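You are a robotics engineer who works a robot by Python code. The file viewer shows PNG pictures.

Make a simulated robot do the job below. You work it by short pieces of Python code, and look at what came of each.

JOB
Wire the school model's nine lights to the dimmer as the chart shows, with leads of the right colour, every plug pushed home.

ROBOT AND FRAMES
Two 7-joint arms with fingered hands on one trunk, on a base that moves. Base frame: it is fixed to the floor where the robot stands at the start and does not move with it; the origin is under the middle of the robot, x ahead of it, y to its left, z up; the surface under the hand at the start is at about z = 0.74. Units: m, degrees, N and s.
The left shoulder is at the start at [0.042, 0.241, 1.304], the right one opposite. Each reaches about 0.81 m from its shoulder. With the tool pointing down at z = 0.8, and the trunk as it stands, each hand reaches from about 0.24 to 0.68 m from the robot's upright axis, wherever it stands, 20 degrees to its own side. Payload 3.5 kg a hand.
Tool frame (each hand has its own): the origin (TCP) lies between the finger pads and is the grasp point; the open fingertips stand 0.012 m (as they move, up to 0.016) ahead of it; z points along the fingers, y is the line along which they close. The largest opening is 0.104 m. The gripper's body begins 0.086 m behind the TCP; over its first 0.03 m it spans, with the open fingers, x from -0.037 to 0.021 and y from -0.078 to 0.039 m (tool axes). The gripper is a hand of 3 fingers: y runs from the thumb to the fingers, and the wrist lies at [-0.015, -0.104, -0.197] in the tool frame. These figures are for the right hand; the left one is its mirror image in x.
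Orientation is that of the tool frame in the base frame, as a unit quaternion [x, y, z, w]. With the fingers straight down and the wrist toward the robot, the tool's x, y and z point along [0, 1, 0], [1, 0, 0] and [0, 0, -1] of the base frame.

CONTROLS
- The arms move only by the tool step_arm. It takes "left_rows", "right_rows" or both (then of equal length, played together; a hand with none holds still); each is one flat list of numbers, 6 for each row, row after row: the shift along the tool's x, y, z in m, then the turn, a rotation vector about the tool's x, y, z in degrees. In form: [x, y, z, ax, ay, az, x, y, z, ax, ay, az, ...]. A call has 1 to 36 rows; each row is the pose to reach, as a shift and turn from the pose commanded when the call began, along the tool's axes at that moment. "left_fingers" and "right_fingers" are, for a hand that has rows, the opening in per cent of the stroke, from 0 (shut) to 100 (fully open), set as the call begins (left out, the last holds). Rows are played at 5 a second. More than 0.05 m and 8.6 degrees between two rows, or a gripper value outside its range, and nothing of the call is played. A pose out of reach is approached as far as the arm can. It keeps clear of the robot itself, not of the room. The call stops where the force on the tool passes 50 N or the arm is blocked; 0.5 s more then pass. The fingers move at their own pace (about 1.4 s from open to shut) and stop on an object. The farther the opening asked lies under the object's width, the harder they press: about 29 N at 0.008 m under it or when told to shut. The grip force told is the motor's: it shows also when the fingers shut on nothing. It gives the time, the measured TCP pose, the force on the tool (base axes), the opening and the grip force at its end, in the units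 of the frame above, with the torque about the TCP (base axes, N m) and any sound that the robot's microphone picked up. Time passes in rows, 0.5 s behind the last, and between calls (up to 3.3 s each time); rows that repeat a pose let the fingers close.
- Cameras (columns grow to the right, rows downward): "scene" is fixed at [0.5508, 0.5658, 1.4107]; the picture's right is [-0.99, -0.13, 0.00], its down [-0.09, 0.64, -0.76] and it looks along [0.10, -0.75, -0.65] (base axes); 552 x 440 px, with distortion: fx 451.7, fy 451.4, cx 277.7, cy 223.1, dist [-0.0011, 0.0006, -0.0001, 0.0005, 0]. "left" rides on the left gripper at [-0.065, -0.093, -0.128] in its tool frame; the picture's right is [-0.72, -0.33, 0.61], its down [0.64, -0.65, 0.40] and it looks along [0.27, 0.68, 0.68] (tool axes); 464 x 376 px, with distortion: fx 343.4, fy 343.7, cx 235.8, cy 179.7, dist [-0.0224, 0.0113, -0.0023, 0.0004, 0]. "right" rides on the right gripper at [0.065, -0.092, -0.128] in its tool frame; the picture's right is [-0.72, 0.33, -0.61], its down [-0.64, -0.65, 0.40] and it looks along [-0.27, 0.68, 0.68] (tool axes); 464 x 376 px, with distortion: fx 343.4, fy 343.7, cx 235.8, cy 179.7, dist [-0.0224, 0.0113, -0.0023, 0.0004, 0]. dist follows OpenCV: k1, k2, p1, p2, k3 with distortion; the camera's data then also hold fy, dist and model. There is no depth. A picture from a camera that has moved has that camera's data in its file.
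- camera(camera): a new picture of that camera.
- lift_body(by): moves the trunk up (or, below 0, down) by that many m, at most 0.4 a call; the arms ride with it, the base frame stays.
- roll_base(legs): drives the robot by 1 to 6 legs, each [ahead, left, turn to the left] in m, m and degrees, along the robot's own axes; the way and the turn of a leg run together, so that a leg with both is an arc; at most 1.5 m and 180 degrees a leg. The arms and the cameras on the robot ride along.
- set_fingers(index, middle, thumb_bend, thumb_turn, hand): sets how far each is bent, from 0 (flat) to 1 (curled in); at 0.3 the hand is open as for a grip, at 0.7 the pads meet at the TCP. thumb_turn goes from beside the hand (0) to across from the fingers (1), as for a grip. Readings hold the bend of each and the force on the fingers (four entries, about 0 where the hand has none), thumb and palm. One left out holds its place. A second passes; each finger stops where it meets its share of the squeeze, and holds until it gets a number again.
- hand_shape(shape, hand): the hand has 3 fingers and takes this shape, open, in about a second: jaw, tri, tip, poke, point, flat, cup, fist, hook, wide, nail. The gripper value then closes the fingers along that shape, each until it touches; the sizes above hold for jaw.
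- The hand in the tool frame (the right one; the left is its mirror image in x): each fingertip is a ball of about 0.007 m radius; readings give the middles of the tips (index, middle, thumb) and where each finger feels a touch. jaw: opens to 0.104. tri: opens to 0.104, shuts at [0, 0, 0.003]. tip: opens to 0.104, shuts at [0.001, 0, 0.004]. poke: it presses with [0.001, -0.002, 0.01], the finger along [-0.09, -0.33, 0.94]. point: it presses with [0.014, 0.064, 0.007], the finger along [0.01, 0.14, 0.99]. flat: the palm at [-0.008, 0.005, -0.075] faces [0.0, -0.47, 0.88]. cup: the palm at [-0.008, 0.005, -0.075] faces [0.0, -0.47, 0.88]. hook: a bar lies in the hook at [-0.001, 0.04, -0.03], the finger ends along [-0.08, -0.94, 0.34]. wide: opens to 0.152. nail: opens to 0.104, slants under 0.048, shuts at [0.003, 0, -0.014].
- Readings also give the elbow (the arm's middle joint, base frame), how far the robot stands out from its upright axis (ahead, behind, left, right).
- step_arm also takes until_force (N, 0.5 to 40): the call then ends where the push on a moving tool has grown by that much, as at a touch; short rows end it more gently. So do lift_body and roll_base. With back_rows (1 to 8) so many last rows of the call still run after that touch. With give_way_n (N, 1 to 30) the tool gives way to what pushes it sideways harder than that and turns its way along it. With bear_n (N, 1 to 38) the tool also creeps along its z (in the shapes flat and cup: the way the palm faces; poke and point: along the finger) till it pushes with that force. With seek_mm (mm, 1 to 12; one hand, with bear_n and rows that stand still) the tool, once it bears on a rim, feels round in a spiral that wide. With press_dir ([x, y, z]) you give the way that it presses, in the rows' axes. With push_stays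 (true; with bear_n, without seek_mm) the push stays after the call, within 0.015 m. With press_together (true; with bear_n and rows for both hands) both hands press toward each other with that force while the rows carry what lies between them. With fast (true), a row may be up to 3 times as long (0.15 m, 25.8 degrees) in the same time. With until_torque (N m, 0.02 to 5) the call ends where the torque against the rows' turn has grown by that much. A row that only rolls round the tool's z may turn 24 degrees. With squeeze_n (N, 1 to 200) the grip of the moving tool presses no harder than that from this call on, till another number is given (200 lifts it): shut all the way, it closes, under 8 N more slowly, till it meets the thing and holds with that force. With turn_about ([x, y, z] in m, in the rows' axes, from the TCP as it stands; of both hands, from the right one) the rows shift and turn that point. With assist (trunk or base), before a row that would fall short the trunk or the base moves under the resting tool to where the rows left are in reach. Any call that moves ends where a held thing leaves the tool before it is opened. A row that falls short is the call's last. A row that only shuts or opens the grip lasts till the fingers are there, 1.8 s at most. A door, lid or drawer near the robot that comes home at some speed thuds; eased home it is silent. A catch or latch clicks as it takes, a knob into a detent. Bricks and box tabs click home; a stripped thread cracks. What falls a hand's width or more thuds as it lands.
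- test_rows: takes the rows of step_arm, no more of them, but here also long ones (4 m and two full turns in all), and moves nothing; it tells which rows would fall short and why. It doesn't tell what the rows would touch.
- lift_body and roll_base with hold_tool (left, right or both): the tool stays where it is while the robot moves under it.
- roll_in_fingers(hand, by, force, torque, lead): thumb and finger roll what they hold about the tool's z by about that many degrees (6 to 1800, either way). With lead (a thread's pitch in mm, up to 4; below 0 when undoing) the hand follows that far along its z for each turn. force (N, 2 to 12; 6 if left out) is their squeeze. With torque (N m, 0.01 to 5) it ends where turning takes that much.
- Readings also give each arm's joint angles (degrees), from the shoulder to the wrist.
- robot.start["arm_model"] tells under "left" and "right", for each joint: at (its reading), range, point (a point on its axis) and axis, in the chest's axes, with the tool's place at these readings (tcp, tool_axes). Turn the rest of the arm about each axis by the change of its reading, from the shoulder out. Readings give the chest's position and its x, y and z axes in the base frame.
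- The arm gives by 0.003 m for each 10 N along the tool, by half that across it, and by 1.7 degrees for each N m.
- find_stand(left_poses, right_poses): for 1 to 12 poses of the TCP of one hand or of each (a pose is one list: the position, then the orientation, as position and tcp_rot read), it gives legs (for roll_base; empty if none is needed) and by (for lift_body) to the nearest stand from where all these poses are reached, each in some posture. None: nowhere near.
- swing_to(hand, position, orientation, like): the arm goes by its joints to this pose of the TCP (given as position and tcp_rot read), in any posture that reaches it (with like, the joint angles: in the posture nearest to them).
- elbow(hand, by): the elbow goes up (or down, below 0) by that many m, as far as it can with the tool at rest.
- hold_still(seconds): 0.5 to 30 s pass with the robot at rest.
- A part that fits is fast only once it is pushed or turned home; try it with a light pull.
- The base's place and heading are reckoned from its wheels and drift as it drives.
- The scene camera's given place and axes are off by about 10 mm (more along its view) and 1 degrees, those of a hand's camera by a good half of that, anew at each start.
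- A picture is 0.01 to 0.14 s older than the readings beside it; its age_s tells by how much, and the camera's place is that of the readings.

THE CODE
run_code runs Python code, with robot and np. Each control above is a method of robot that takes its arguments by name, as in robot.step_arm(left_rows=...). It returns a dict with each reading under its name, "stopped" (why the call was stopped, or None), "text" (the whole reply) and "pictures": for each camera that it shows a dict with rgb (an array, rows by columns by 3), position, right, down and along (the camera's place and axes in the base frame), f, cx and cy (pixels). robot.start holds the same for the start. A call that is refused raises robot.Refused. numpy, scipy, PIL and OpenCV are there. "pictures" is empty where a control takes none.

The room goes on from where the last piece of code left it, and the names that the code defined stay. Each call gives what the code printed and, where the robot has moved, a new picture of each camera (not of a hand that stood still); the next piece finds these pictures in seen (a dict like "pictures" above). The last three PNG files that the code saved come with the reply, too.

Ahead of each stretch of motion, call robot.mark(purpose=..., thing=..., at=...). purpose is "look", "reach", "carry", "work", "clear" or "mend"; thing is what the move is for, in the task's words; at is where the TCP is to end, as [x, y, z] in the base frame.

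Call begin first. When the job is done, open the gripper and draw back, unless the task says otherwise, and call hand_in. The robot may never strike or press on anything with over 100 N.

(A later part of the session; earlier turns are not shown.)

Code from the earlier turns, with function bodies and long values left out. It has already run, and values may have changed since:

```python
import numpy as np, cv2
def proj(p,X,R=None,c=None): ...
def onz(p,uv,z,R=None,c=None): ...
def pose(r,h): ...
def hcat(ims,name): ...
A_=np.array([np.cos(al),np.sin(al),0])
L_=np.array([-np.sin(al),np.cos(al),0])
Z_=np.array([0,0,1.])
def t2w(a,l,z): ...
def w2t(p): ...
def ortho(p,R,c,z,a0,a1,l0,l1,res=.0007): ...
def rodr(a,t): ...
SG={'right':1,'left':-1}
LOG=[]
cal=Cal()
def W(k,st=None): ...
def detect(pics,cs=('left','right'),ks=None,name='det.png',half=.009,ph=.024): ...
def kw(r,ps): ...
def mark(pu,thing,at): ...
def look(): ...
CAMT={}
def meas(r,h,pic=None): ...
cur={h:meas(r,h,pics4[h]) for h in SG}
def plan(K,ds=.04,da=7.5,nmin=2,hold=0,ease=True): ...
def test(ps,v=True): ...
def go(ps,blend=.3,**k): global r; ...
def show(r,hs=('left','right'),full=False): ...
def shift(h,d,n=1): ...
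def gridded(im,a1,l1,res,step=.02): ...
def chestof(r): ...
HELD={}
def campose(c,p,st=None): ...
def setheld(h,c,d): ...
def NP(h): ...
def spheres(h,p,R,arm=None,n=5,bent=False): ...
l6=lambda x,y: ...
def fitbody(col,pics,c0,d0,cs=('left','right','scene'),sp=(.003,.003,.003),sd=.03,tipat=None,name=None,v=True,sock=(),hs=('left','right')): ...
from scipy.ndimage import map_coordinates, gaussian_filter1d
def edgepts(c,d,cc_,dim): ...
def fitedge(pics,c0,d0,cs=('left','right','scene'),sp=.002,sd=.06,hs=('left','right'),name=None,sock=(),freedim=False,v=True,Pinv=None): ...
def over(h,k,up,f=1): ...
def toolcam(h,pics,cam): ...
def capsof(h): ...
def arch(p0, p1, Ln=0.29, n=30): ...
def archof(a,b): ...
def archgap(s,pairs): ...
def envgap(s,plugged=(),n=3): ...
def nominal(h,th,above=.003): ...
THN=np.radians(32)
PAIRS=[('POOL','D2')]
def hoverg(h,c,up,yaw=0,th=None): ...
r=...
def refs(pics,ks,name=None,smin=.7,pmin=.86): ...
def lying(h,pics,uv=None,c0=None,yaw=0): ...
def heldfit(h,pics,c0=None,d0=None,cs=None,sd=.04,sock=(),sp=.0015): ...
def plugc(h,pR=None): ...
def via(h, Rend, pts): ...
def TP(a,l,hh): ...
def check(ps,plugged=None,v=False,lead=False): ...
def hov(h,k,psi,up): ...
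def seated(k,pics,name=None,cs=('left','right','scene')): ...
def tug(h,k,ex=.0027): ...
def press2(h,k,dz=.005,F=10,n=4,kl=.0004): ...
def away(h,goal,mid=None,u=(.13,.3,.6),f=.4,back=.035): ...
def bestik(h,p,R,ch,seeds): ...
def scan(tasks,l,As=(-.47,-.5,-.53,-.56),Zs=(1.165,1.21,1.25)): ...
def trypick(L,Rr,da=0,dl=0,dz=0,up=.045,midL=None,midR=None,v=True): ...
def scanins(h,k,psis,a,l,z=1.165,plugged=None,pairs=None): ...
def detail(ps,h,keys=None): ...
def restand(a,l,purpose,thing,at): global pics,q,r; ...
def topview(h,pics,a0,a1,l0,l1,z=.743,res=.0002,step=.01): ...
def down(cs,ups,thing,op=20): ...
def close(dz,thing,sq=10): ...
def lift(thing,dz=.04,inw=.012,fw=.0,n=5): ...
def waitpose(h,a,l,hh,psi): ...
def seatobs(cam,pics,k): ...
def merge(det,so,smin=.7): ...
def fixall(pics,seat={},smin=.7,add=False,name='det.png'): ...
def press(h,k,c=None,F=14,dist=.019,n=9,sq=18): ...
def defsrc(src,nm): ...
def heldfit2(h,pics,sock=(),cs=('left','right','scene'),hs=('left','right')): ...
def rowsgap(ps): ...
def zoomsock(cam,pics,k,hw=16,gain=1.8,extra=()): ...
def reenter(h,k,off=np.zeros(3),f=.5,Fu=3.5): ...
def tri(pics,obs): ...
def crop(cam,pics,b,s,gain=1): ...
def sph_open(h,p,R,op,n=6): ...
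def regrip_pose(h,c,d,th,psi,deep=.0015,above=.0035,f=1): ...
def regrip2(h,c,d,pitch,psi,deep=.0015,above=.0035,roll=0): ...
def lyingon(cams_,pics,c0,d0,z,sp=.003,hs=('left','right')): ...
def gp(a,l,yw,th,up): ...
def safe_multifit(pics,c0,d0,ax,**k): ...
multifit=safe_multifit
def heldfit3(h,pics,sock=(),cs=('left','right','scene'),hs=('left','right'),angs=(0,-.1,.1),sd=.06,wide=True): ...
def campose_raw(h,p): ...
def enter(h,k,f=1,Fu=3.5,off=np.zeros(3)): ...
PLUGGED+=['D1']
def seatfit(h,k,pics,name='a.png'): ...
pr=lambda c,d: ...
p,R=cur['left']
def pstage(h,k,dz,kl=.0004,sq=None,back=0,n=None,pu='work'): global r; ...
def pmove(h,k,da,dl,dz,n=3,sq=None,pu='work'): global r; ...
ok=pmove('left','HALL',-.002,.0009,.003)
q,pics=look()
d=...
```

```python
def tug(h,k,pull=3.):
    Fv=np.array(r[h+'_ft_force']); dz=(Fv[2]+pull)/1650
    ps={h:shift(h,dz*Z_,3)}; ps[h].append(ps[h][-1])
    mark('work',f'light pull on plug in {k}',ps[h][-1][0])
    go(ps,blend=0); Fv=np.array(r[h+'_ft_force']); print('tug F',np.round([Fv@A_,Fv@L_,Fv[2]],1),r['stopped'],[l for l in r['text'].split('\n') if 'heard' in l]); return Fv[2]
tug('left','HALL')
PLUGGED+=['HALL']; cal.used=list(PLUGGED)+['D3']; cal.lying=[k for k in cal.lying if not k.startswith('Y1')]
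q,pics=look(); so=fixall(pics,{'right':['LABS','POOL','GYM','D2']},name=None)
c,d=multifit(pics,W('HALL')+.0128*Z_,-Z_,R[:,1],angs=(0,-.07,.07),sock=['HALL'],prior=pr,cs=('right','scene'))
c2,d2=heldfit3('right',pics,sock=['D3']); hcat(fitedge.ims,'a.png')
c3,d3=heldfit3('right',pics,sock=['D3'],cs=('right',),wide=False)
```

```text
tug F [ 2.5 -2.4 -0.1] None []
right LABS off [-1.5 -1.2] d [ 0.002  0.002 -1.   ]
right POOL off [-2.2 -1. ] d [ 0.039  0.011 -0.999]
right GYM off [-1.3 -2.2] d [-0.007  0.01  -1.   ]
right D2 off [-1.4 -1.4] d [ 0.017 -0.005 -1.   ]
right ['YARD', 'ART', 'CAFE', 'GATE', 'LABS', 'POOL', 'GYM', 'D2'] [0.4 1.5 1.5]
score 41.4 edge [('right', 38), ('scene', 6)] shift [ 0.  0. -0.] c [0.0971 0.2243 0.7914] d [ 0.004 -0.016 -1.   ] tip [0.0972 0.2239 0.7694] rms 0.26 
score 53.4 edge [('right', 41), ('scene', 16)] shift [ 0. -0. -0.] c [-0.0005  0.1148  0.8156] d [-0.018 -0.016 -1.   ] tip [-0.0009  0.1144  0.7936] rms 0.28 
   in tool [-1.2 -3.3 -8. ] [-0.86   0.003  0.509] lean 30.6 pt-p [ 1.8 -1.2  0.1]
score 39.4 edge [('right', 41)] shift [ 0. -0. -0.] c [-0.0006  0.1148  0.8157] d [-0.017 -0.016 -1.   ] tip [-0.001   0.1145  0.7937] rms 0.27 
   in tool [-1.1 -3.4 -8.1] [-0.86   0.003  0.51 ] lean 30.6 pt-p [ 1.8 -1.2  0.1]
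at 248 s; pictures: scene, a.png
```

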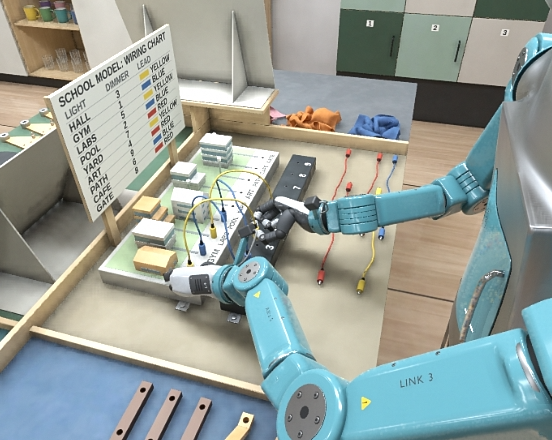

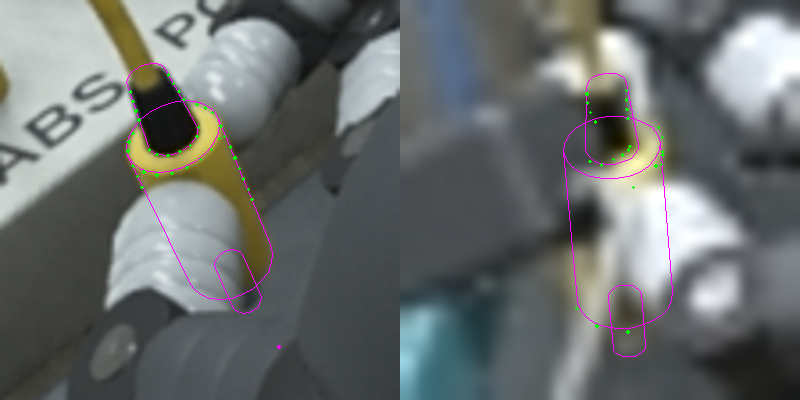

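```python
tug('left','HALL',3.5)
setheld('right',c2,d2)
enter('right','D3')
q,pics=look(); so=fixall(pics,{'right':['LABS','POOL','GYM','D2']},name=None)
c2,d2=heldfit3('right',pics,sock=['D3'],wide=False); hcat(fitedge.ims+[zoomsock('right',pics,'D3',16,1.5,extra=[c2+.022*d2]).resize((400,400))],'a.png')
```

```text
tug F [-1.2 -1.3 -0.2] None []
t 252.5 stopped stopped in row 10 (right hand): the force on the tool changed by as much as was asked; the commanded pose now lies on the row's line, as far along as the tool got []
  right tcp [0.0084 0.1141 0.7963] cur [0.0082 0.1135 0.7963] F [-0.1, -1.0, 1.5] T [-0.03, 0.01, 0.0] w 0.0084 g 7.1 ff [7.8, 0.0, 0.0, 0.1, 6.7, 0.1]
      tips [0.0025, 0.01, -0.0137] [0.0016, -0.014, -0.0149] touch [[0.0, 0.0049, -0.0103], None, [0.0034, -0.0082, -0.0122]]
tip rel socket [ 0.2  0.2 -1.4]
right LABS off [ 2.1 -1.1] d [-0.008  0.007 -1.   ]
right POOL off [ 1.2 -1.8] d [ 0.023  0.025 -0.999]
right GYM off [ 2.5 -0.9] d [-0.012  0.022 -1.   ]
right D2 off [ 0.3 -0.3] d [ 0.009 -0.005 -1.   ]
right ['YARD', 'ART', 'CAFE', 'GATE', 'LABS', 'POOL', 'GYM', 'D2'] [ 0.6  0.6 -0.5]
score 54.8 edge [('right', 40), ('scene', 20)] shift [-0.  0.  0.] c [-0.0002  0.1126  0.7995] d [ 0.003  0.004 -1.   ] tip [-0.0001  0.1127  0.7775] rms 0.37 
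   in tool [-1.1 -3.7 -8.1] [-0.859 -0.003  0.512] lean 30.8 pt-p [-0.1 -0.3  1. ]
at 252 s; pictures: scene, right, left, a.png
```

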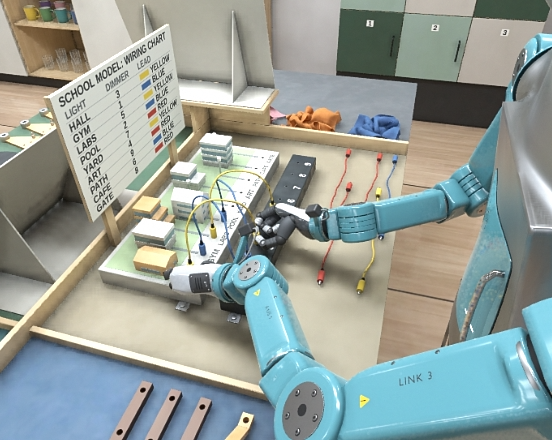

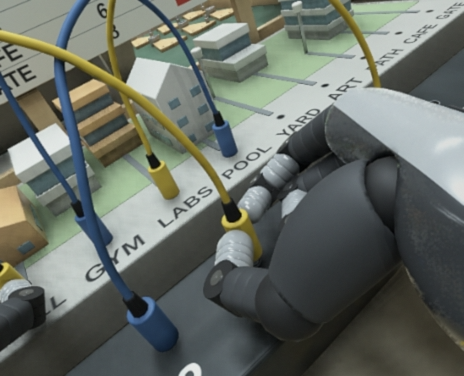

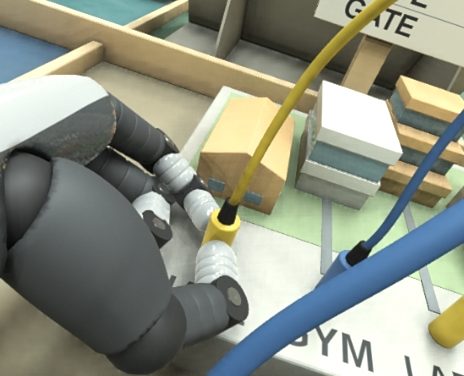

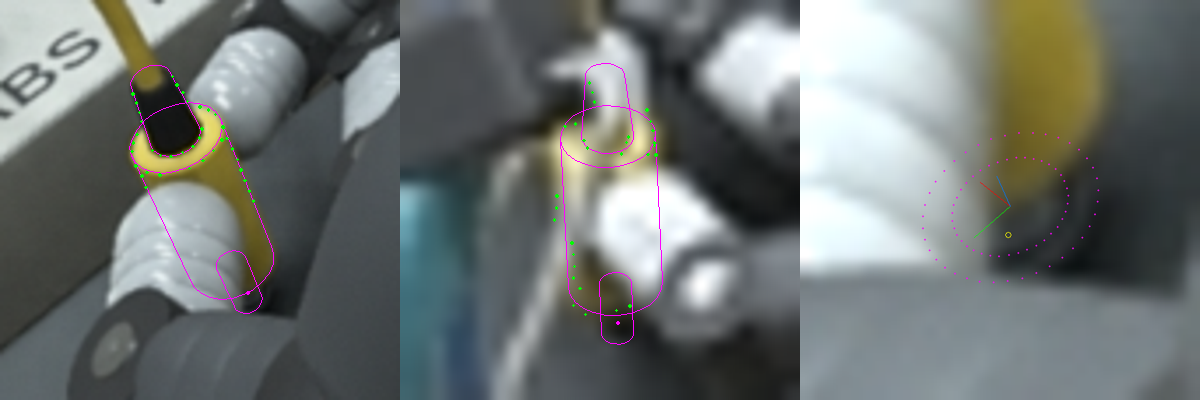

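```python
def prior_at(k): return lambda c,d:np.repeat(((c+d*((c[2]-W(k)[2]+.002)/-d[2]))-W(k))[:2]/.0005,3)
def insock(h,k,pics,cs=('left','right','scene'),z0=.014,name='a.png'):
    c,d=multifit(pics,W(k)+z0*Z_,-Z_,cur[h][1][:,1],angs=(0,-.07,.07),offs=(np.zeros(3),.002*Z_,-.0015*Z_),sock=[k],prior=prior_at(k),cs=cs)
    print('    proud mm',round((c[2]-W(k)[2]-.0128)*1e3,1),'off',((w2t(c)-w2t(W(k)))[:2]*1e3).round(1))
    if name: hcat(fitedge.ims,name)
    return c,d
insock('left','HALL',pics,name='b.png'); print(r['left_width'],r['left_finger forces'],r['left_ft_force'])
ok=pstage('right','D3',.009,sq=15,back=.0008)
q,pics=look(); so=fixall(pics,{'right':['LABS','POOL','GYM','D2']},name=None)
c2,d2=insock('right','D3',pics,cs=('right','scene'),z0=.017)
```

```text
score 47.8 edge [('left', 46), ('right', 4), ('scene', 4)] shift [-0. -0.  0.] c [0.0966 0.2245 0.7917] d [ 0.023  0.025 -0.999] tip [0.0971 0.2251 0.7697] rms 0.38 
    proud mm 0.2 off [-0.5  0.3]
0.006 [15.6, 0.0, 0.0, 0.0, 16.6, 0.0] [-2.0, -0.7, 0.4]
  stage None False F [ 1.7 -2.2  8.3] tcp [0.008  0.113  0.7903] g 15.0 [14.6, 0.0] [[0.0015, 0.0047, -0.0102], None, [0.0027, -0.0073, -0.0109]]
right LABS off [ 0.3 -0.8] d [-0.002  0.004 -1.   ]
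right POOL off [-0.4 -1.1] d [ 0.034  0.015 -0.999]
right GYM off [ 0.5 -1. ] d [-0.011  0.027 -1.   ]
right D2 off [-0.7 -0.6] d [ 0.013 -0.004 -1.   ]
right ['YARD', 'ART', 'CAFE', 'GATE', 'LABS', 'POOL', 'GYM', 'D2'] [0.6 0.9 0.4]
score 64.3 edge [('right', 45), ('scene', 28)] shift [ 0. -0. -0.] c [0.0002 0.1113 0.7965] d [ 0.001  0.052 -0.999] tip [0.0002 0.1124 0.7745] rms 0.45 
    proud mm 5.0 off [ 0.2 -0.8]
at 254 s; pictures: scene, right, b.png, a.png
```

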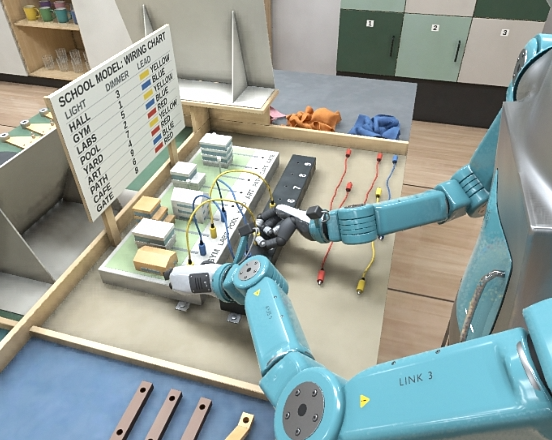

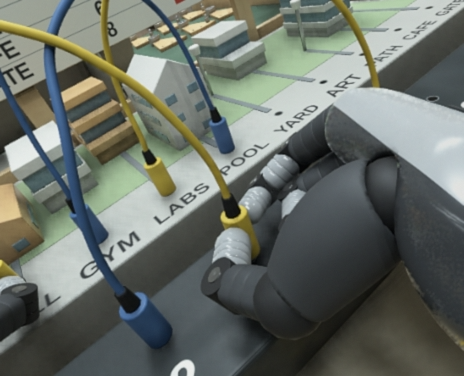

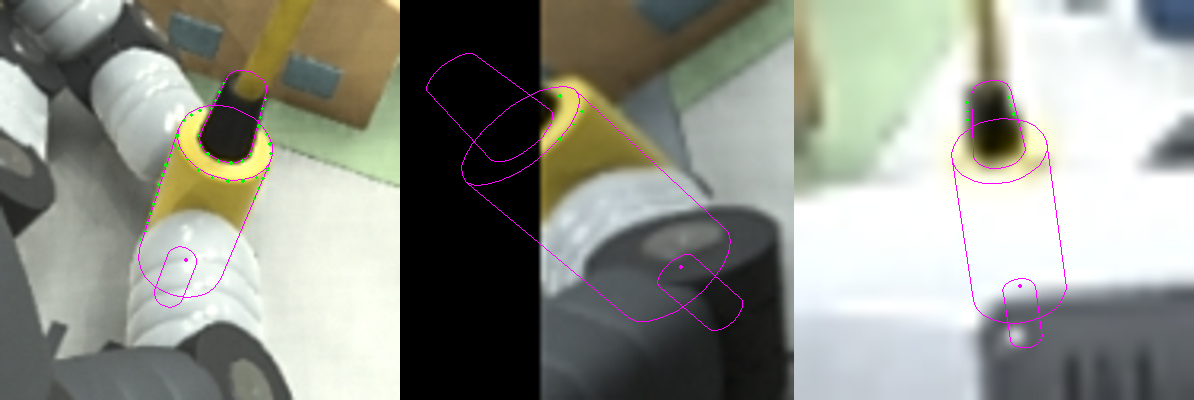

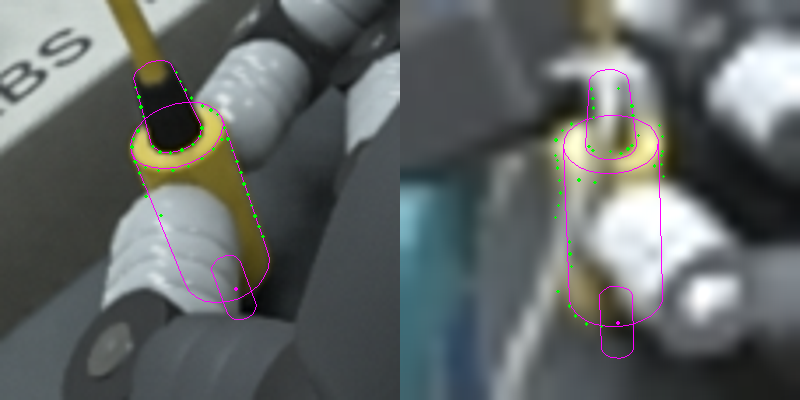

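```python
ok=pmove('right','D3',0,.0003,.008,n=4,sq=19)
q,pics=look(); so=fixall(pics,{'right':['LABS','POOL','GYM','D2']},name=None)
c2,d2=insock('right','D3',pics,cs=('right','scene'))
```

```text
stage None True F [ 1.1 -0.7 12.5] tcp [0.0089 0.1138 0.7858] g 19.7 [19.0, 0.0] [[0.0009, 0.0055, -0.01], None, [0.0026, -0.0063, -0.0116]]
right LABS off [ 1.5 -0. ] d [-0.006  0.007 -1.   ]
right POOL off [ 0.7 -0.6] d [ 0.029  0.019 -0.999]
right GYM off [1.9 0. ] d [-0.01   0.025 -1.   ]
right D2 off [-0.1  0.6] d [ 0.01  -0.004 -1.   ]
right ['YARD', 'ART', 'CAFE', 'D6', 'LABS', 'POOL', 'GYM', 'D2'] [ 0.3 -0.3  0.1]
score 64.6 edge [('right', 47), ('scene', 26)] shift [ 0. -0. -0.] c [0.0001 0.1119 0.7926] d [ 0.001  0.026 -1.   ] tip [0.0001 0.1125 0.7706] rms 0.43 
    proud mm 1.1 off [ 0.1 -0.2]
at 254 s; pictures: scene, right, a.png
```

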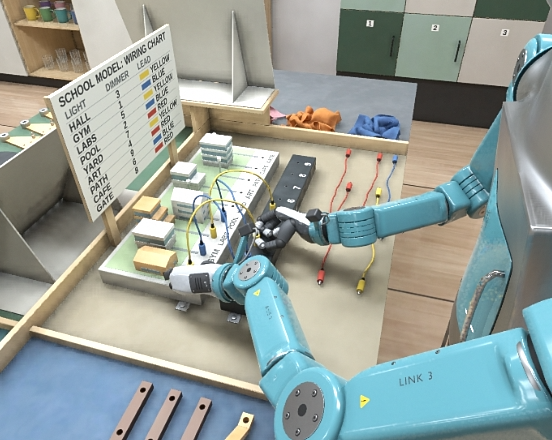

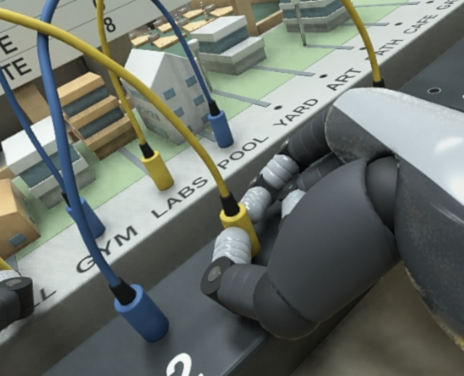

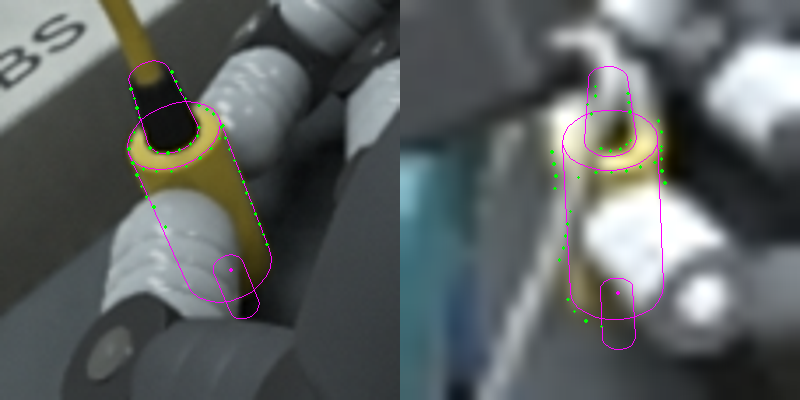

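```python
pmove('right','D3',0,.0002,.002,n=2)
tug('right','D3',4.5)
q,pics=look(); so=fixall(pics,{'right':['LABS','POOL','GYM','D2']},name=None)
c2,d2=insock('right','D3',pics,cs=('right','scene'))
PLUGGED+=['D3']; PAIRS.append(('HALL','D3')); cal.used=list(PLUGGED)
```

```text
stage None False F [ 1.3 -1.8 15.2] tcp [0.009  0.1141 0.7856] g 19.4 [20.4, 0.0] [[0.0002, 0.0049, -0.009], None, [0.0042, -0.0065, -0.0117]]
tug F [ 2.   0.9 -3.3] None []
right LABS off [0.6 0. ] d [-0.004  0.004 -1.   ]
right POOL off [-0.1 -0.4] d [ 0.03   0.017 -0.999]
right GYM off [ 0.9 -0.1] d [-0.011  0.024 -1.   ]
right D2 off [-0.6  0.5] d [ 0.01  -0.005 -1.   ]
right ['YARD', 'ART', 'CAFE', 'D6', 'LABS', 'POOL', 'GYM', 'D2'] [ 0.4 -0.4  0.2]
score 53.1 edge [('right', 39), ('scene', 18)] shift [-0.1  0.   0.1] c [-0.0003  0.112   0.7922] d [ 0.022  0.022 -1.   ] tip [0.0002 0.1125 0.7702] rms 0.35 
    proud mm 0.7 off [-0.3 -0.1]
at 256 s; pictures: scene, a.png
```

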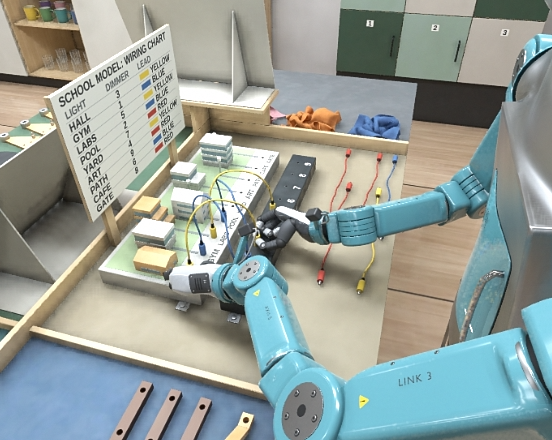

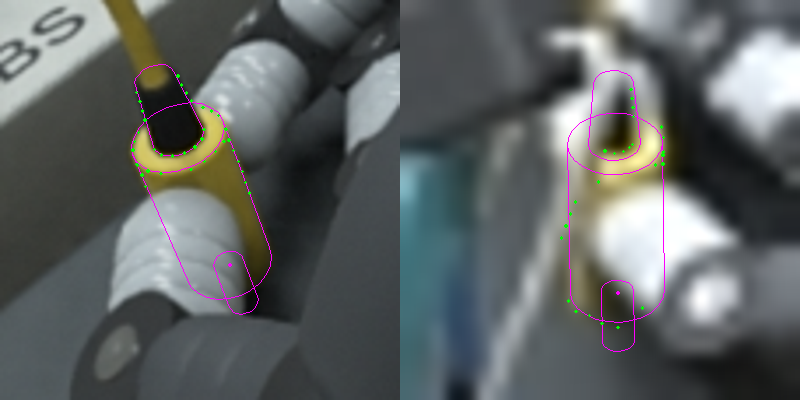

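```python
cands=[]
q,pics=look()
im=gridded(ortho(pics['scene'],*campose('scene',pics['scene']),.743,-.29,.03,-.42,.2,.0005),.03,.2,.0005,.02); im.save('a.png')
print([ (i,v['cam'],v['st']) for i,v in enumerate(cal.views)])
```

```text
[(0, 'scene', 0), (1, 'left', 0), (2, 'right', 0), (3, 'left', 0), (4, 'right', 0), (5, 'left', 1), (6, 'right', 1), (7, 'left', 1), (8, 'right', 1), (9, 'left', 1), (10, 'right', 1), (11, 'left', 1), (12, 'right', 1), (13, 'right', 1), (14, 'left', 1), (15, 'right', 1), (16, 'left', 1), (17, 'right', 1), (18, 'left', 3), (19, 'right', 3), (20, 'left', 3), (21, 'right', 3)]
at 256 s; pictures: a.png
```

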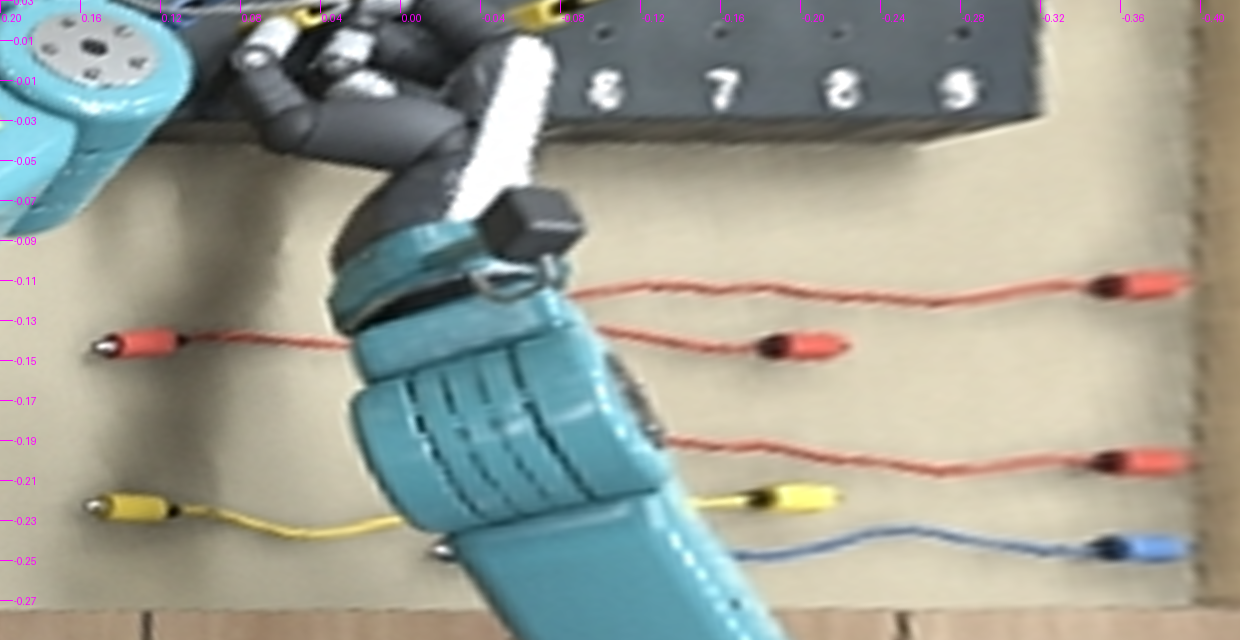

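```python
DL=-.31
G={'left':hoverg('left',W('R1L')-DL*L_,.055),'right':hoverg('right',W('R1R')-DL*L_,.055)}
K={'left':away('left',G['left'],mid=t2w(-.02,.36,.84),f=.35),'right':away('right',G['right'],mid=t2w(-.09,.085,.825),f=.35)}
ps=plan(K,ds=.04,da=8); check(ps,v=True); test(ps)
```

```text
27 rows; hand gap [0.078 0.078 0.078 0.078 0.079 0.082 0.09  0.101 0.113 0.115 0.118 0.122 0.126 0.13  0.132 0.128 0.119 0.11  0.101 0.092 0.083 0.075 0.068 0.062 0.057 0.053
 0.05 ] joint margin 4.4
    left env [((-0.002, 0), 'HALL'), ((0.009, 0), 'box1'), ((0.011, 0), 'box2')] arch [((0.01, 0), 'GYM'), ((0.011, 5), 'HALL')]
    right env [((-0.003, 0), 'D3'), ((0.008, 0), 'box0'), ((0.028, 0), 'D2')] arch [((0.01, 5), 'HALL'), ((0.036, 0), 'POOL')]
    boot spread [0.15  0.15  0.15  0.15  0.15  0.153 0.162 0.174 0.186 0.195 0.205 0.218 0.233 0.248 0.26  0.268 0.274 0.278 0.282 0.285 0.287 0.288 0.289 0.29  0.29  0.29
 0.29 ]
27 rows: every row is in reach
at 256 s; pictures: scene
```

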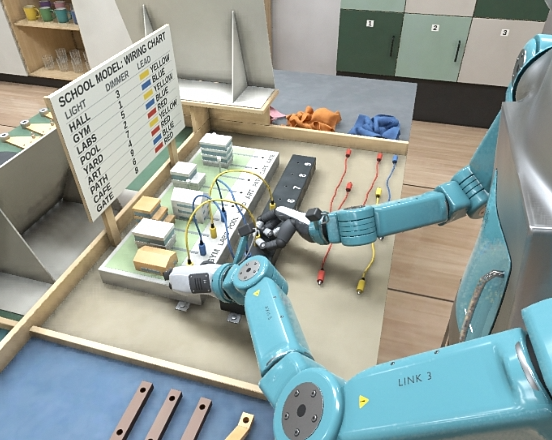

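```python
mark('clear','let go of yellow lead and draw back',ps['left'][-1][0])
go(ps,left_fingers=19,right_fingers=19); show(r,full=True)
q,pics=look()
ims=[]
for k in('HALL','GYM','D3','D1'):
    c,d=multifit(pics,W(k)+.0128*Z_,-Z_,L_,angs=(0,),offs=(np.zeros(3),.002*Z_),sock=[k],prior=prior_at(k),cs=('scene',)); ims+=fitedge.ims
hcat(ims,'a.png')
```

```text
t 263.2 stopped None []
  left tcp [-0.1441  0.4479  0.7952] cur [-0.1441  0.4493  0.7949] F [-0.3, -0.1, -0.5] T [0.0, 0.01, 0.05] w 0.0196 g 0.1 ff [0.0, 0.0, 0.0, 0.1, 0.1, 0.0]
      tips [-0.0024, 0.0181, -0.0121] [-0.002, -0.0171, -0.0137] touch None
      q [78.6, 23.2, -113.2, 124.1, 27.4, -115.0, 94.5] elbow [-0.181  0.617  1.052]
  right tcp [-0.1447  0.1075  0.7947] cur [-0.1441  0.1067  0.7948] F [0.2, 0.9, 0.2] T [-0.03, 0.02, 0.01] w 0.0192 g 0.0 ff [0.0, 0.1, 0.0, 0.0, 0.1, 0.0]
      tips [0.0023, 0.0171, -0.0124] [0.0029, -0.0178, -0.0153] touch None
      q [24.2, 20.9, -58.6, 125.2, -26.6, -115.6, 35.4] elbow [-0.36  -0.045  0.883]
score 34.6 edge [('scene', 38)] shift [-0.  0.  0.] c [0.0971 0.2242 0.7925] d [-0.002  0.003 -1.   ] tip [0.0971 0.2243 0.7705] rms 0.31 
score 38.6 edge [('scene', 42)] shift [ 0. -0. -0.] c [0.0972 0.1685 0.7923] d [-0.002 -0.017 -1.   ] tip [0.0971 0.1681 0.7703] rms 0.33 
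score 37.3 edge [('scene', 40)] shift [ 0. -0. -0.] c [0.0002 0.1118 0.7926] d [-0.013  0.014 -1.   ] tip [-0.0001  0.1121  0.7706] rms 0.29 
score 39.7 edge [('scene', 43)] shift [ 0.  -0.  -0.1] c [0.0003 0.2242 0.7908] d [-0.026 -0.007 -1.   ] tip [-0.0003  0.224   0.7688] rms 0.3
at 263 s; pictures: scene, right, left, a.png
```

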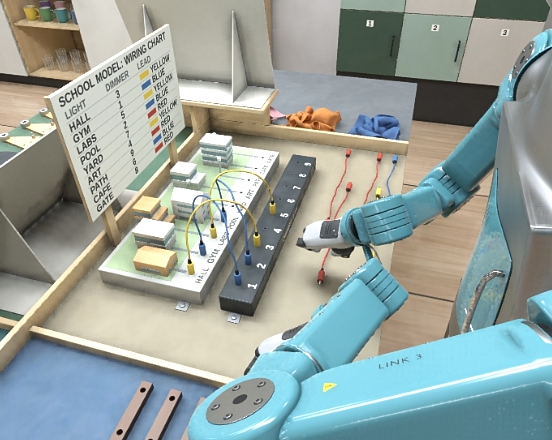

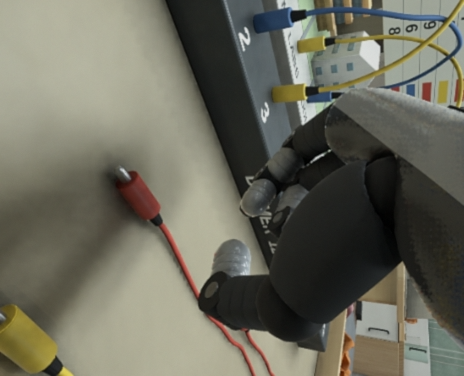

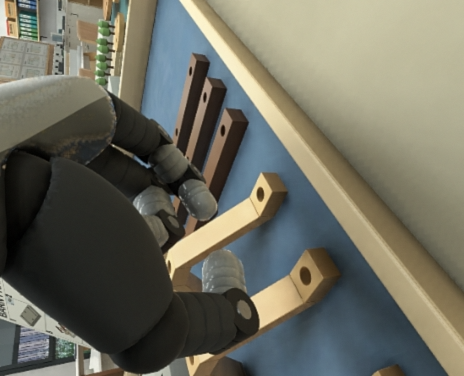

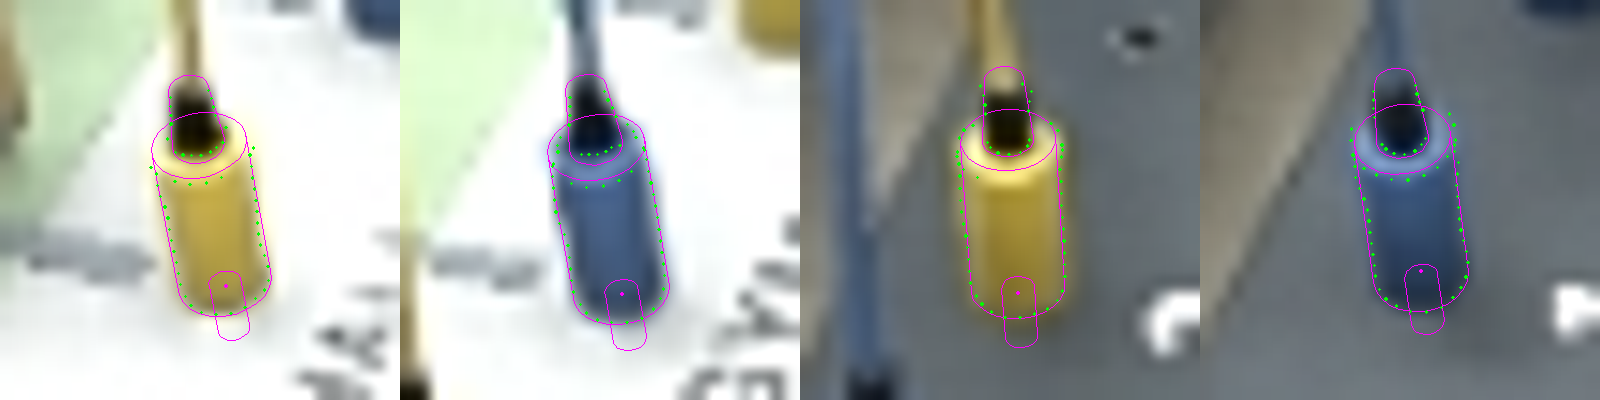

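```python
x,y,hd=r['robot x, y, heading']; b=w2t(np.array([x,y,0])); print(b)
restand(-.524,b[1]-.31,'reach','red lead',hoverg('right',W('R1R'),.055)[0]); show(r,full=True); print(w2t(chestof(r)[0]))
det=detect(pics,half=.012)
print({c:{k:(round(d['sc'],2),(np.array(d['off'])*1e3).round(1).tolist()) for k,d in det[c].items()} for c in det})
```

```text
[-0.5263  0.2788  0.    ]
None [0.1636, -0.1682, -7.9]
t 265.6 stopped None []
  left tcp [-0.1396  0.1364  0.7945] cur [-0.1396  0.1364  0.7945] F [0.2, -0.2, -0.6] T [-0.02, 0.0, 0.01] w 0.0196 g 0.0 ff [0.0, 0.1, 0.1, 0.0, 0.0, 0.0]
      tips [-0.0024, 0.0181, -0.0121] [-0.002, -0.0171, -0.0137] touch None
      q [78.5, 23.2, -113.2, 124.0, 27.4, -115.0, 94.5] elbow [-0.18   0.307  1.048]
  right tcp [-0.1424 -0.2042  0.794 ] cur [-0.1424 -0.2042  0.794 ] F [-0.2, -0.4, 0.9] T [0.01, 0.0, 0.0] w 0.0192 g 0.2 ff [0.0, 0.0, 0.0, 0.1, 0.0, 0.1]
      tips [0.0023, 0.0171, -0.0124] [0.0029, -0.0178, -0.0153] touch None
      q [24.2, 20.8, -58.6, 125.1, -26.6, -115.6, 35.4] elbow [-0.353 -0.355  0.887]
[-0.4637 -0.0309  1.1648]
{'left': {'R1L': (0.9, [-1.2, -0.8, 0.0])}, 'right': {'CAFE': (0.64, [6.8, 1.2, 0.0]), 'GATE': (0.68, [6.8, 0.6, 0.0]), 'D8': (0.77, [5.6, 1.8, 0.0]), 'R1R': (0.86, [0.0, -2.9, 0.0])}}
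at 266 s; pictures: scene, right, left, det.png
```

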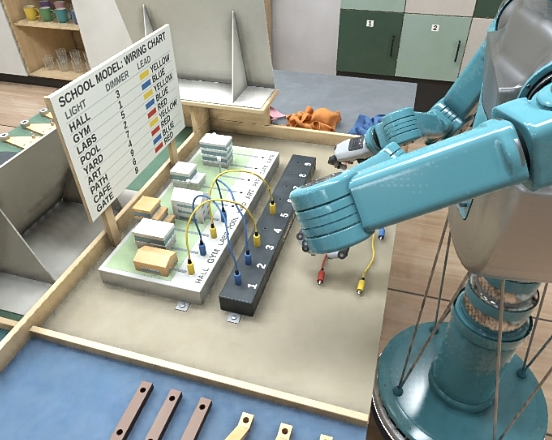

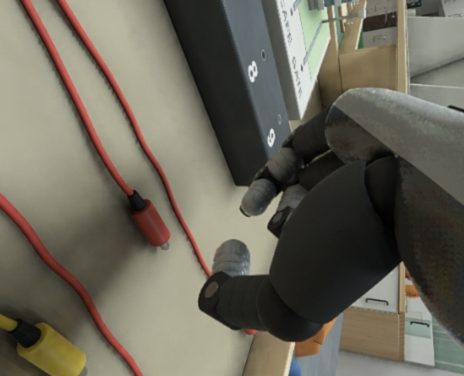

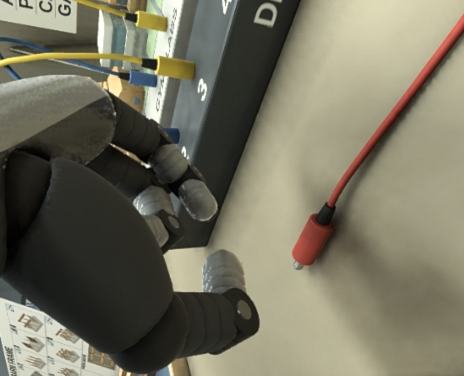

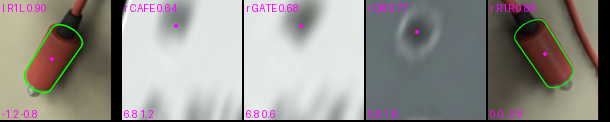

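```python
cL,yL,iL=lying('left',pics,c0=W('R1L')); cR,yR,iR=lying('right',pics,c0=W('R1R')-.002*L_)
print(w2t(cL),np.degrees(yL),w2t(cR),np.degrees(yR))
hcat([iL,iR,topview('right',pics,-.24,-.08,-.26,-.1,res=.0004,step=.01)],'a.png')
def cordat(h,pics,l,a0,a1,z=.743):
    aa=np.arange(a0,a1,.0004); X=np.array([t2w(a,l,z) for a in aa]); uv=proj(pics[h],X,*campose(h,pics[h]))
    rgb=np.stack([map_coordinates(np.asarray(pics[h]['rgb'],float)[...,k],[uv[:,1],uv[:,0]],order=1) for k in range(3)],1)
    ch_=rgb/(rgb.sum(1,keepdims=True)+10); s=np.linalg.norm(ch_-np.median(ch_,0),axis=1)>.06; out=[]; i=0
    while i<len(s):
        if s[i]:
            j=i
            while j<len(s) and s[j]: j+=1
            if j-i>3: out.append((round(aa[i],4),round(aa[j-1],4)))
            i=j
        else: i+=1
    return out
for l in(-.18,-.19,-.2,-.21): print(l,cordat('right',pics,l,-.215,-.09))
```

```text
edge [('left', 59)] shift [ 2.8  2.5 -1.4] c [-0.1408  0.135   0.7452] d [-0.079  0.997  0.004] tip [-0.1425  0.1569  0.7453] rms 0.93 
edge [('right', 60)] shift [ 2.   1.7 -2.4] c [-0.1395 -0.1969  0.7443] d [-0.022 -0.999  0.033] tip [-0.14   -0.2189  0.745 ] rms 1.09 
[-0.1408  0.135   0.7467] 4.549109442646086 [-0.1395 -0.1969  0.7467] -1.2599019965587366
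-0.18 [(np.float64(-0.215), np.float64(-0.209)), (np.float64(-0.1926), np.float64(-0.189)), (np.float64(-0.1462), np.float64(-0.1358)), (np.float64(-0.1146), np.float64(-0.1098))]
-0.19 [(np.float64(-0.215), np.float64(-0.209)), (np.float64(-0.1942), np.float64(-0.1898)), (np.float64(-0.1478), np.float64(-0.1298)), (np.float64(-0.1154), np.float64(-0.1106))]
-0.2 [(np.float64(-0.215), np.float64(-0.2094)), (np.float64(-0.1966), np.float64(-0.1922)), (np.float64(-0.1486), np.float64(-0.1302)), (np.float64(-0.117), np.float64(-0.1122))]
-0.21 [(np.float64(-0.215), np.float64(-0.2102)), (np.float64(-0.1982), np.float64(-0.1942)), (np.float64(-0.1458), np.float64(-0.1298)), (np.float64(-0.1186), np.float64(-0.1138))]
at 266 s; pictures: a.png
```

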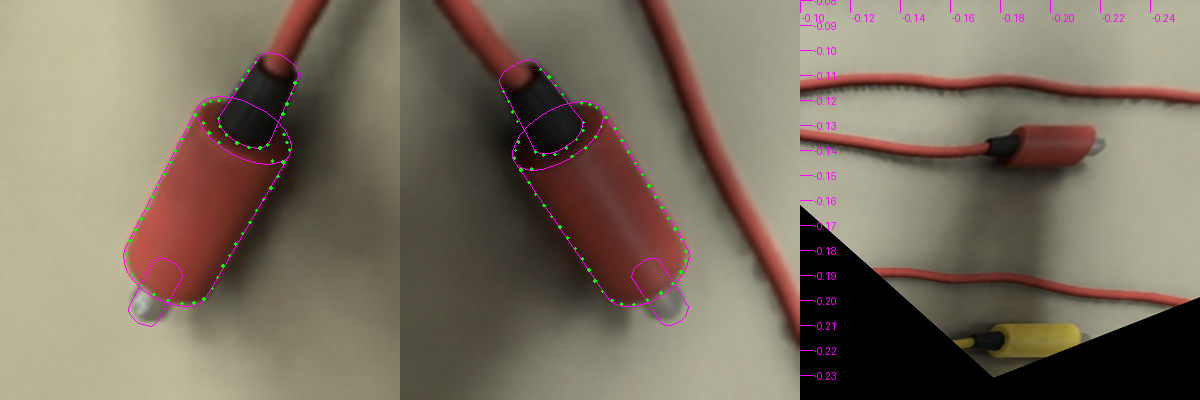

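```python
def lying(h,pics,uv=None,c0=None,yaw=0):
    Rc,cc_=campose(h,pics[h]); z=cal.geo[4]
    if uv is not None: c0=onz(pics[h],uv,z,Rc,cc_)[0]
    c0=np.r_[c0[:2],z]; d0=rodr(Z_,yaw)@(-SG[h]*L_)
    pr=lambda c,d:np.repeat([(c[2]-z)/.0012,d[2]/.03],16)
    for i in range(3):
        c0,d0=fitedge(pics,c0,d0,cs=(h,),sd=.1,sp=.004,prior=pr,v=(i==2)); d0[2]=0; d0/=np.linalg.norm(d0); c0=cc_+(c0-cc_)*(z-cc_[2])/(c0[2]-cc_[2])
    e=-SG[h]*L_; return c0,np.arctan2(np.cross(e,d0)[2],e@d0),fitedge.ims[0]
cL,yL,iL=lying('left',pics,c0=W('R1L')); cR,yR,iR=lying('right',pics,c0=W('R1R')-.002*L_)
print(w2t(cL),np.degrees(yL),w2t(cR),np.degrees(yR)); hcat([iL,iR],'a.png')
for h in SG: print(h,(meas(r,h)[0]-(pics[h]['position']-pose(r,h)[1]@CAMT[h][0]))*1e3)
```

```text
edge [('left', 59)] shift [ 0.3  0.3 -0.4] c [-0.1416  0.1339  0.7463] d [-0.073  0.997 -0.003] tip [-0.1432  0.1558  0.7463] rms 0.66 
edge [('right', 60)] shift [ 0.2 -0.3 -0.2] c [-0.1412 -0.1948  0.7464] d [ 0.001 -1.     0.002] tip [-0.1412 -0.2168  0.7465] rms 0.59 
[-0.1419  0.1335  0.7467] 4.173966804655995 [-0.1414 -0.1945  0.7467] 0.07035890267734018
right [ 0.06   -0.964   0.4067]
left [1.1291 0.1928 1.9514]
at 266 s; pictures: a.png
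```

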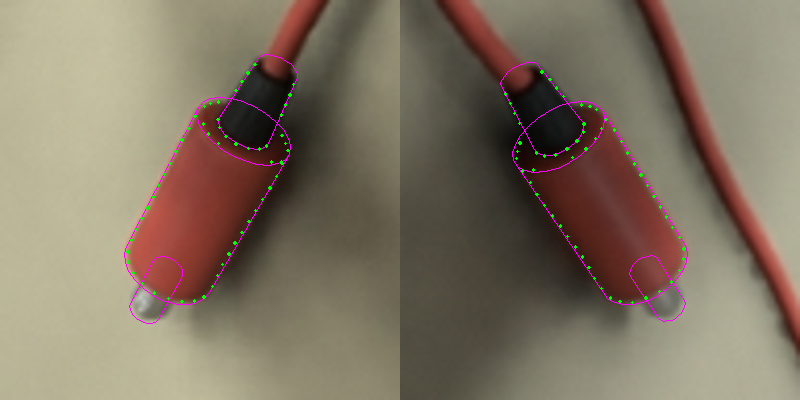

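```python
gL=lambda up:hoverg('left',cL-.001*L_,up,yL); gR=lambda up,da:hoverg('right',cR+.001*L_+da*A_,up,yR)
K={'left':[(.45,*gL(.018)),(.75,*gL(.005)),(1,*gL(-.0028))],
   'right':[(.35,*gR(.016,-.001)),(.55,*gR(.003,-.002)),(.82,*gR(.002,-.0135)),(1,*gR(-.0033,-.0135))]}
ps=plan(K,ds=.012,da=6,nmin=12,ease=False)
if test(ps):
    mark('reach','red lead',ps['right'][-1][0]); go(ps,blend=0); show(r)
```

```text
12 rows: every row is in reach
t 268.4 stopped None []
  left tcp [-0.1431  0.1405  0.738 ] cur [-0.1424  0.1394  0.737 ] F [0.5, 1.4, 3.8] T [-0.04, -0.05, 0.01] w 0.02 g 0.0 ff [3.2, 0.0, 0.1, 0.0, 0.5, 0.0]
      tips [-0.0024, 0.0181, -0.0121] [-0.0025, -0.0177, -0.0154] touch [[-0.0059, 0.0136, -0.0056], None, [-0.0082, -0.0136, -0.0069]]
  right tcp [-0.1534 -0.2007  0.7377] cur [-0.1549 -0.2004  0.7365] F [-0.4, 0.6, 2.5] T [0.05, -0.03, -0.04] w 0.0196 g 0.1 ff [1.7, 0.0, 0.1, 0.0, 0.9, 0.1]
      tips [0.0021, 0.0175, -0.0135] [0.0023, -0.0181, -0.015] touch [[0.0056, 0.0127, -0.0072], None, [0.0084, -0.0126, -0.008]]
at 268 s; pictures: scene, right, left
```

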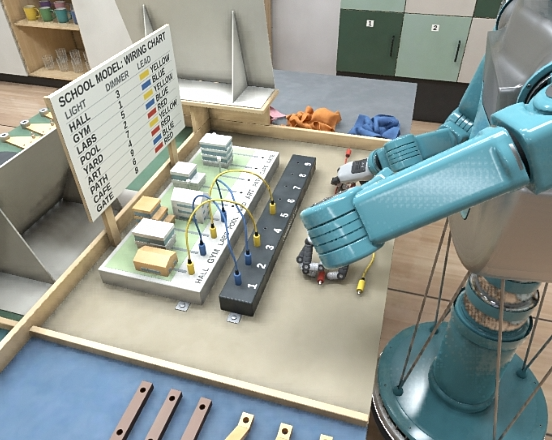

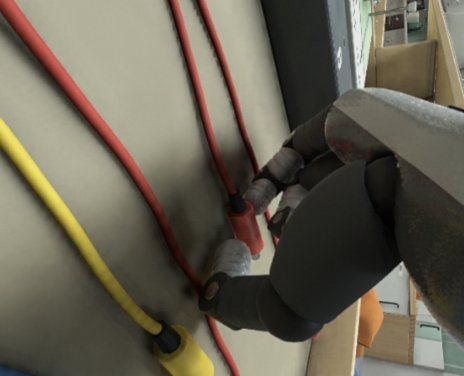

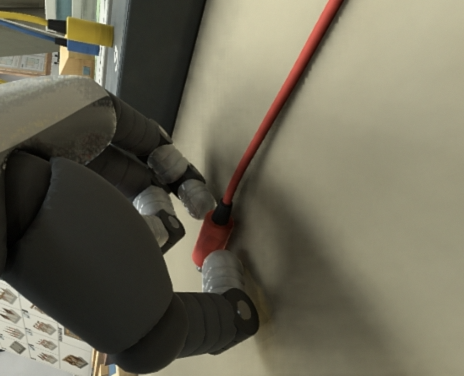

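```python
close({'left':0,'right':.0005},'grip red plugs')
q,pics=look(); ims=[]
for h in SG:
    HELD[h]=nominal(h,THN,.003); HELD[h]['c'][2]-=.0015
    c,d=heldfit3(h,pics,cs=(h,),wide=False); ims+=fitedge.ims
hcat(ims,'a.png')
scanins('right','YARD',(55,62,70,78),-.464,-.031); scanins('left','D7',(15,25,35,45,55),-.464,-.031)
```

```text
t 269.7 stopped None []
  left tcp [-0.1434  0.1403  0.7376] cur [-0.1424  0.1394  0.737 ] F [0.6, 1.0, 1.9] T [-0.05, -0.06, -0.01] w 0.01 g 4.2 ff [5.3, 0.0, 0.0, 0.1, 4.7, 0.1]
      tips [-0.0046, 0.0111, -0.0144] [-0.0028, -0.0123, -0.0152] touch [[-0.0031, 0.0047, -0.0114], None, [-0.0027, -0.0084, -0.0114]]
  right tcp [-0.1536 -0.2     0.7371] cur [-0.1549 -0.2004  0.736 ] F [-0.9, 0.3, 2.3] T [0.01, 0.01, 0.01] w 0.0097 g 5.6 ff [5.4, 0.0, 0.0, 0.0, 4.5, 0.0]
      tips [0.0026, 0.0101, -0.0135] [0.0027, -0.0128, -0.0158] touch [[0.0036, 0.0053, -0.0117], None, [0.0028, -0.0076, -0.0134]]
score 31.7 edge [('right', 38)] shift [-0.  0.  0.] c [-0.1559 -0.1926  0.7461] d [-0.007 -1.    -0.03 ] tip [-0.1561 -0.2146  0.7455] rms 0.67 
   in tool [  1.2  -1.  -12.7] [-0.832 -0.008  0.555] lean 33.7 pt-p [-0.  0.  0.]
score 22.9 edge [('left', 28)] shift [ 0.  0. -0.] c [-0.142   0.1332  0.7463] d [-0.081  0.997 -0.007] tip [-0.1438  0.1552  0.7462] rms 0.53 
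   in tool [ -0.3  -0.1 -11.2] [ 0.844 -0.008  0.536] lean 32.4 pt-p [-0.  0. -0.]
right YARD 55 margin 20 [ 31.  -3. -36.  73. -27. -35. 110.] [(0.003, 'box1'), (0.025, 'D5'), (0.025, 'box0'), (0.038, 'POOL')] [(0.014, 'LABS'), (0.047, 'POOL')]
right YARD 62 margin 23 [ 32.   0. -37.  73. -14. -31. 100.] [(0.003, 'box1'), (0.026, 'box0'), (0.029, 'D5'), (0.04, 'POOL')] [(0.021, 'LABS'), (0.049, 'POOL')]
right YARD 70 margin 29 [ 37.   6. -42.  72.   3. -26.  90.] [(0.003, 'box1'), (0.027, 'box0'), (0.033, 'D5'), (0.039, 'box5')] [(0.03, 'LABS'), (0.051, 'POOL')]
right YARD 78 margin 34 [ 44.  11. -52.  68.  23. -20.  81.] [(0.003, 'box1'), (0.029, 'box0'), (0.035, 'box5'), (0.038, 'D5')] [(0.041, 'LABS'), (0.052, 'POOL')]
left D7 15 margin -3 [ 31. -23. -58.  56. -58. -85. 161.] [(0.003, 'box0'), (0.041, 'box12'), (0.049, 'D5'), (0.052, 'box1')] [(0.054, 'LABS'), (0.149, 'POOL')]
left D7 25 margin 6 [ 27. -17. -57.  68. -58. -77. 152.] [(0.003, 'box0'), (0.041, 'box12'), (0.047, 'box1'), (0.048, 'D5')] [(0.053, 'LABS'), (0.143, 'POOL')]
left D7 35 margin 12 [ 24. -11. -56.  77. -54. -68. 143.] [(0.003, 'box0'), (0.041, 'box12'), (0.043, 'box1'), (0.046, 'D5')] [(0.05, 'LABS'), (0.138, 'POOL')]
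left D7 45 margin 18 [ 23.  -5. -54.  83. -48. -58. 135.] [(0.003, 'box0'), (0.036, 'D5'), (0.038, 'box1'), (0.041, 'box12')] [(0.039, 'LABS'), (0.136, 'POOL')]
left D7 55 margin 23 [ 24.  -0. -53.  87. -38. -50. 126.] [(0.003, 'box0'), (0.027, 'D5'), (0.035, 'box1'), (0.041, 'box12')] [(0.03, 'LABS'), (0.135, 'POOL')]
at 270 s; pictures: scene, right, left, a.png
```

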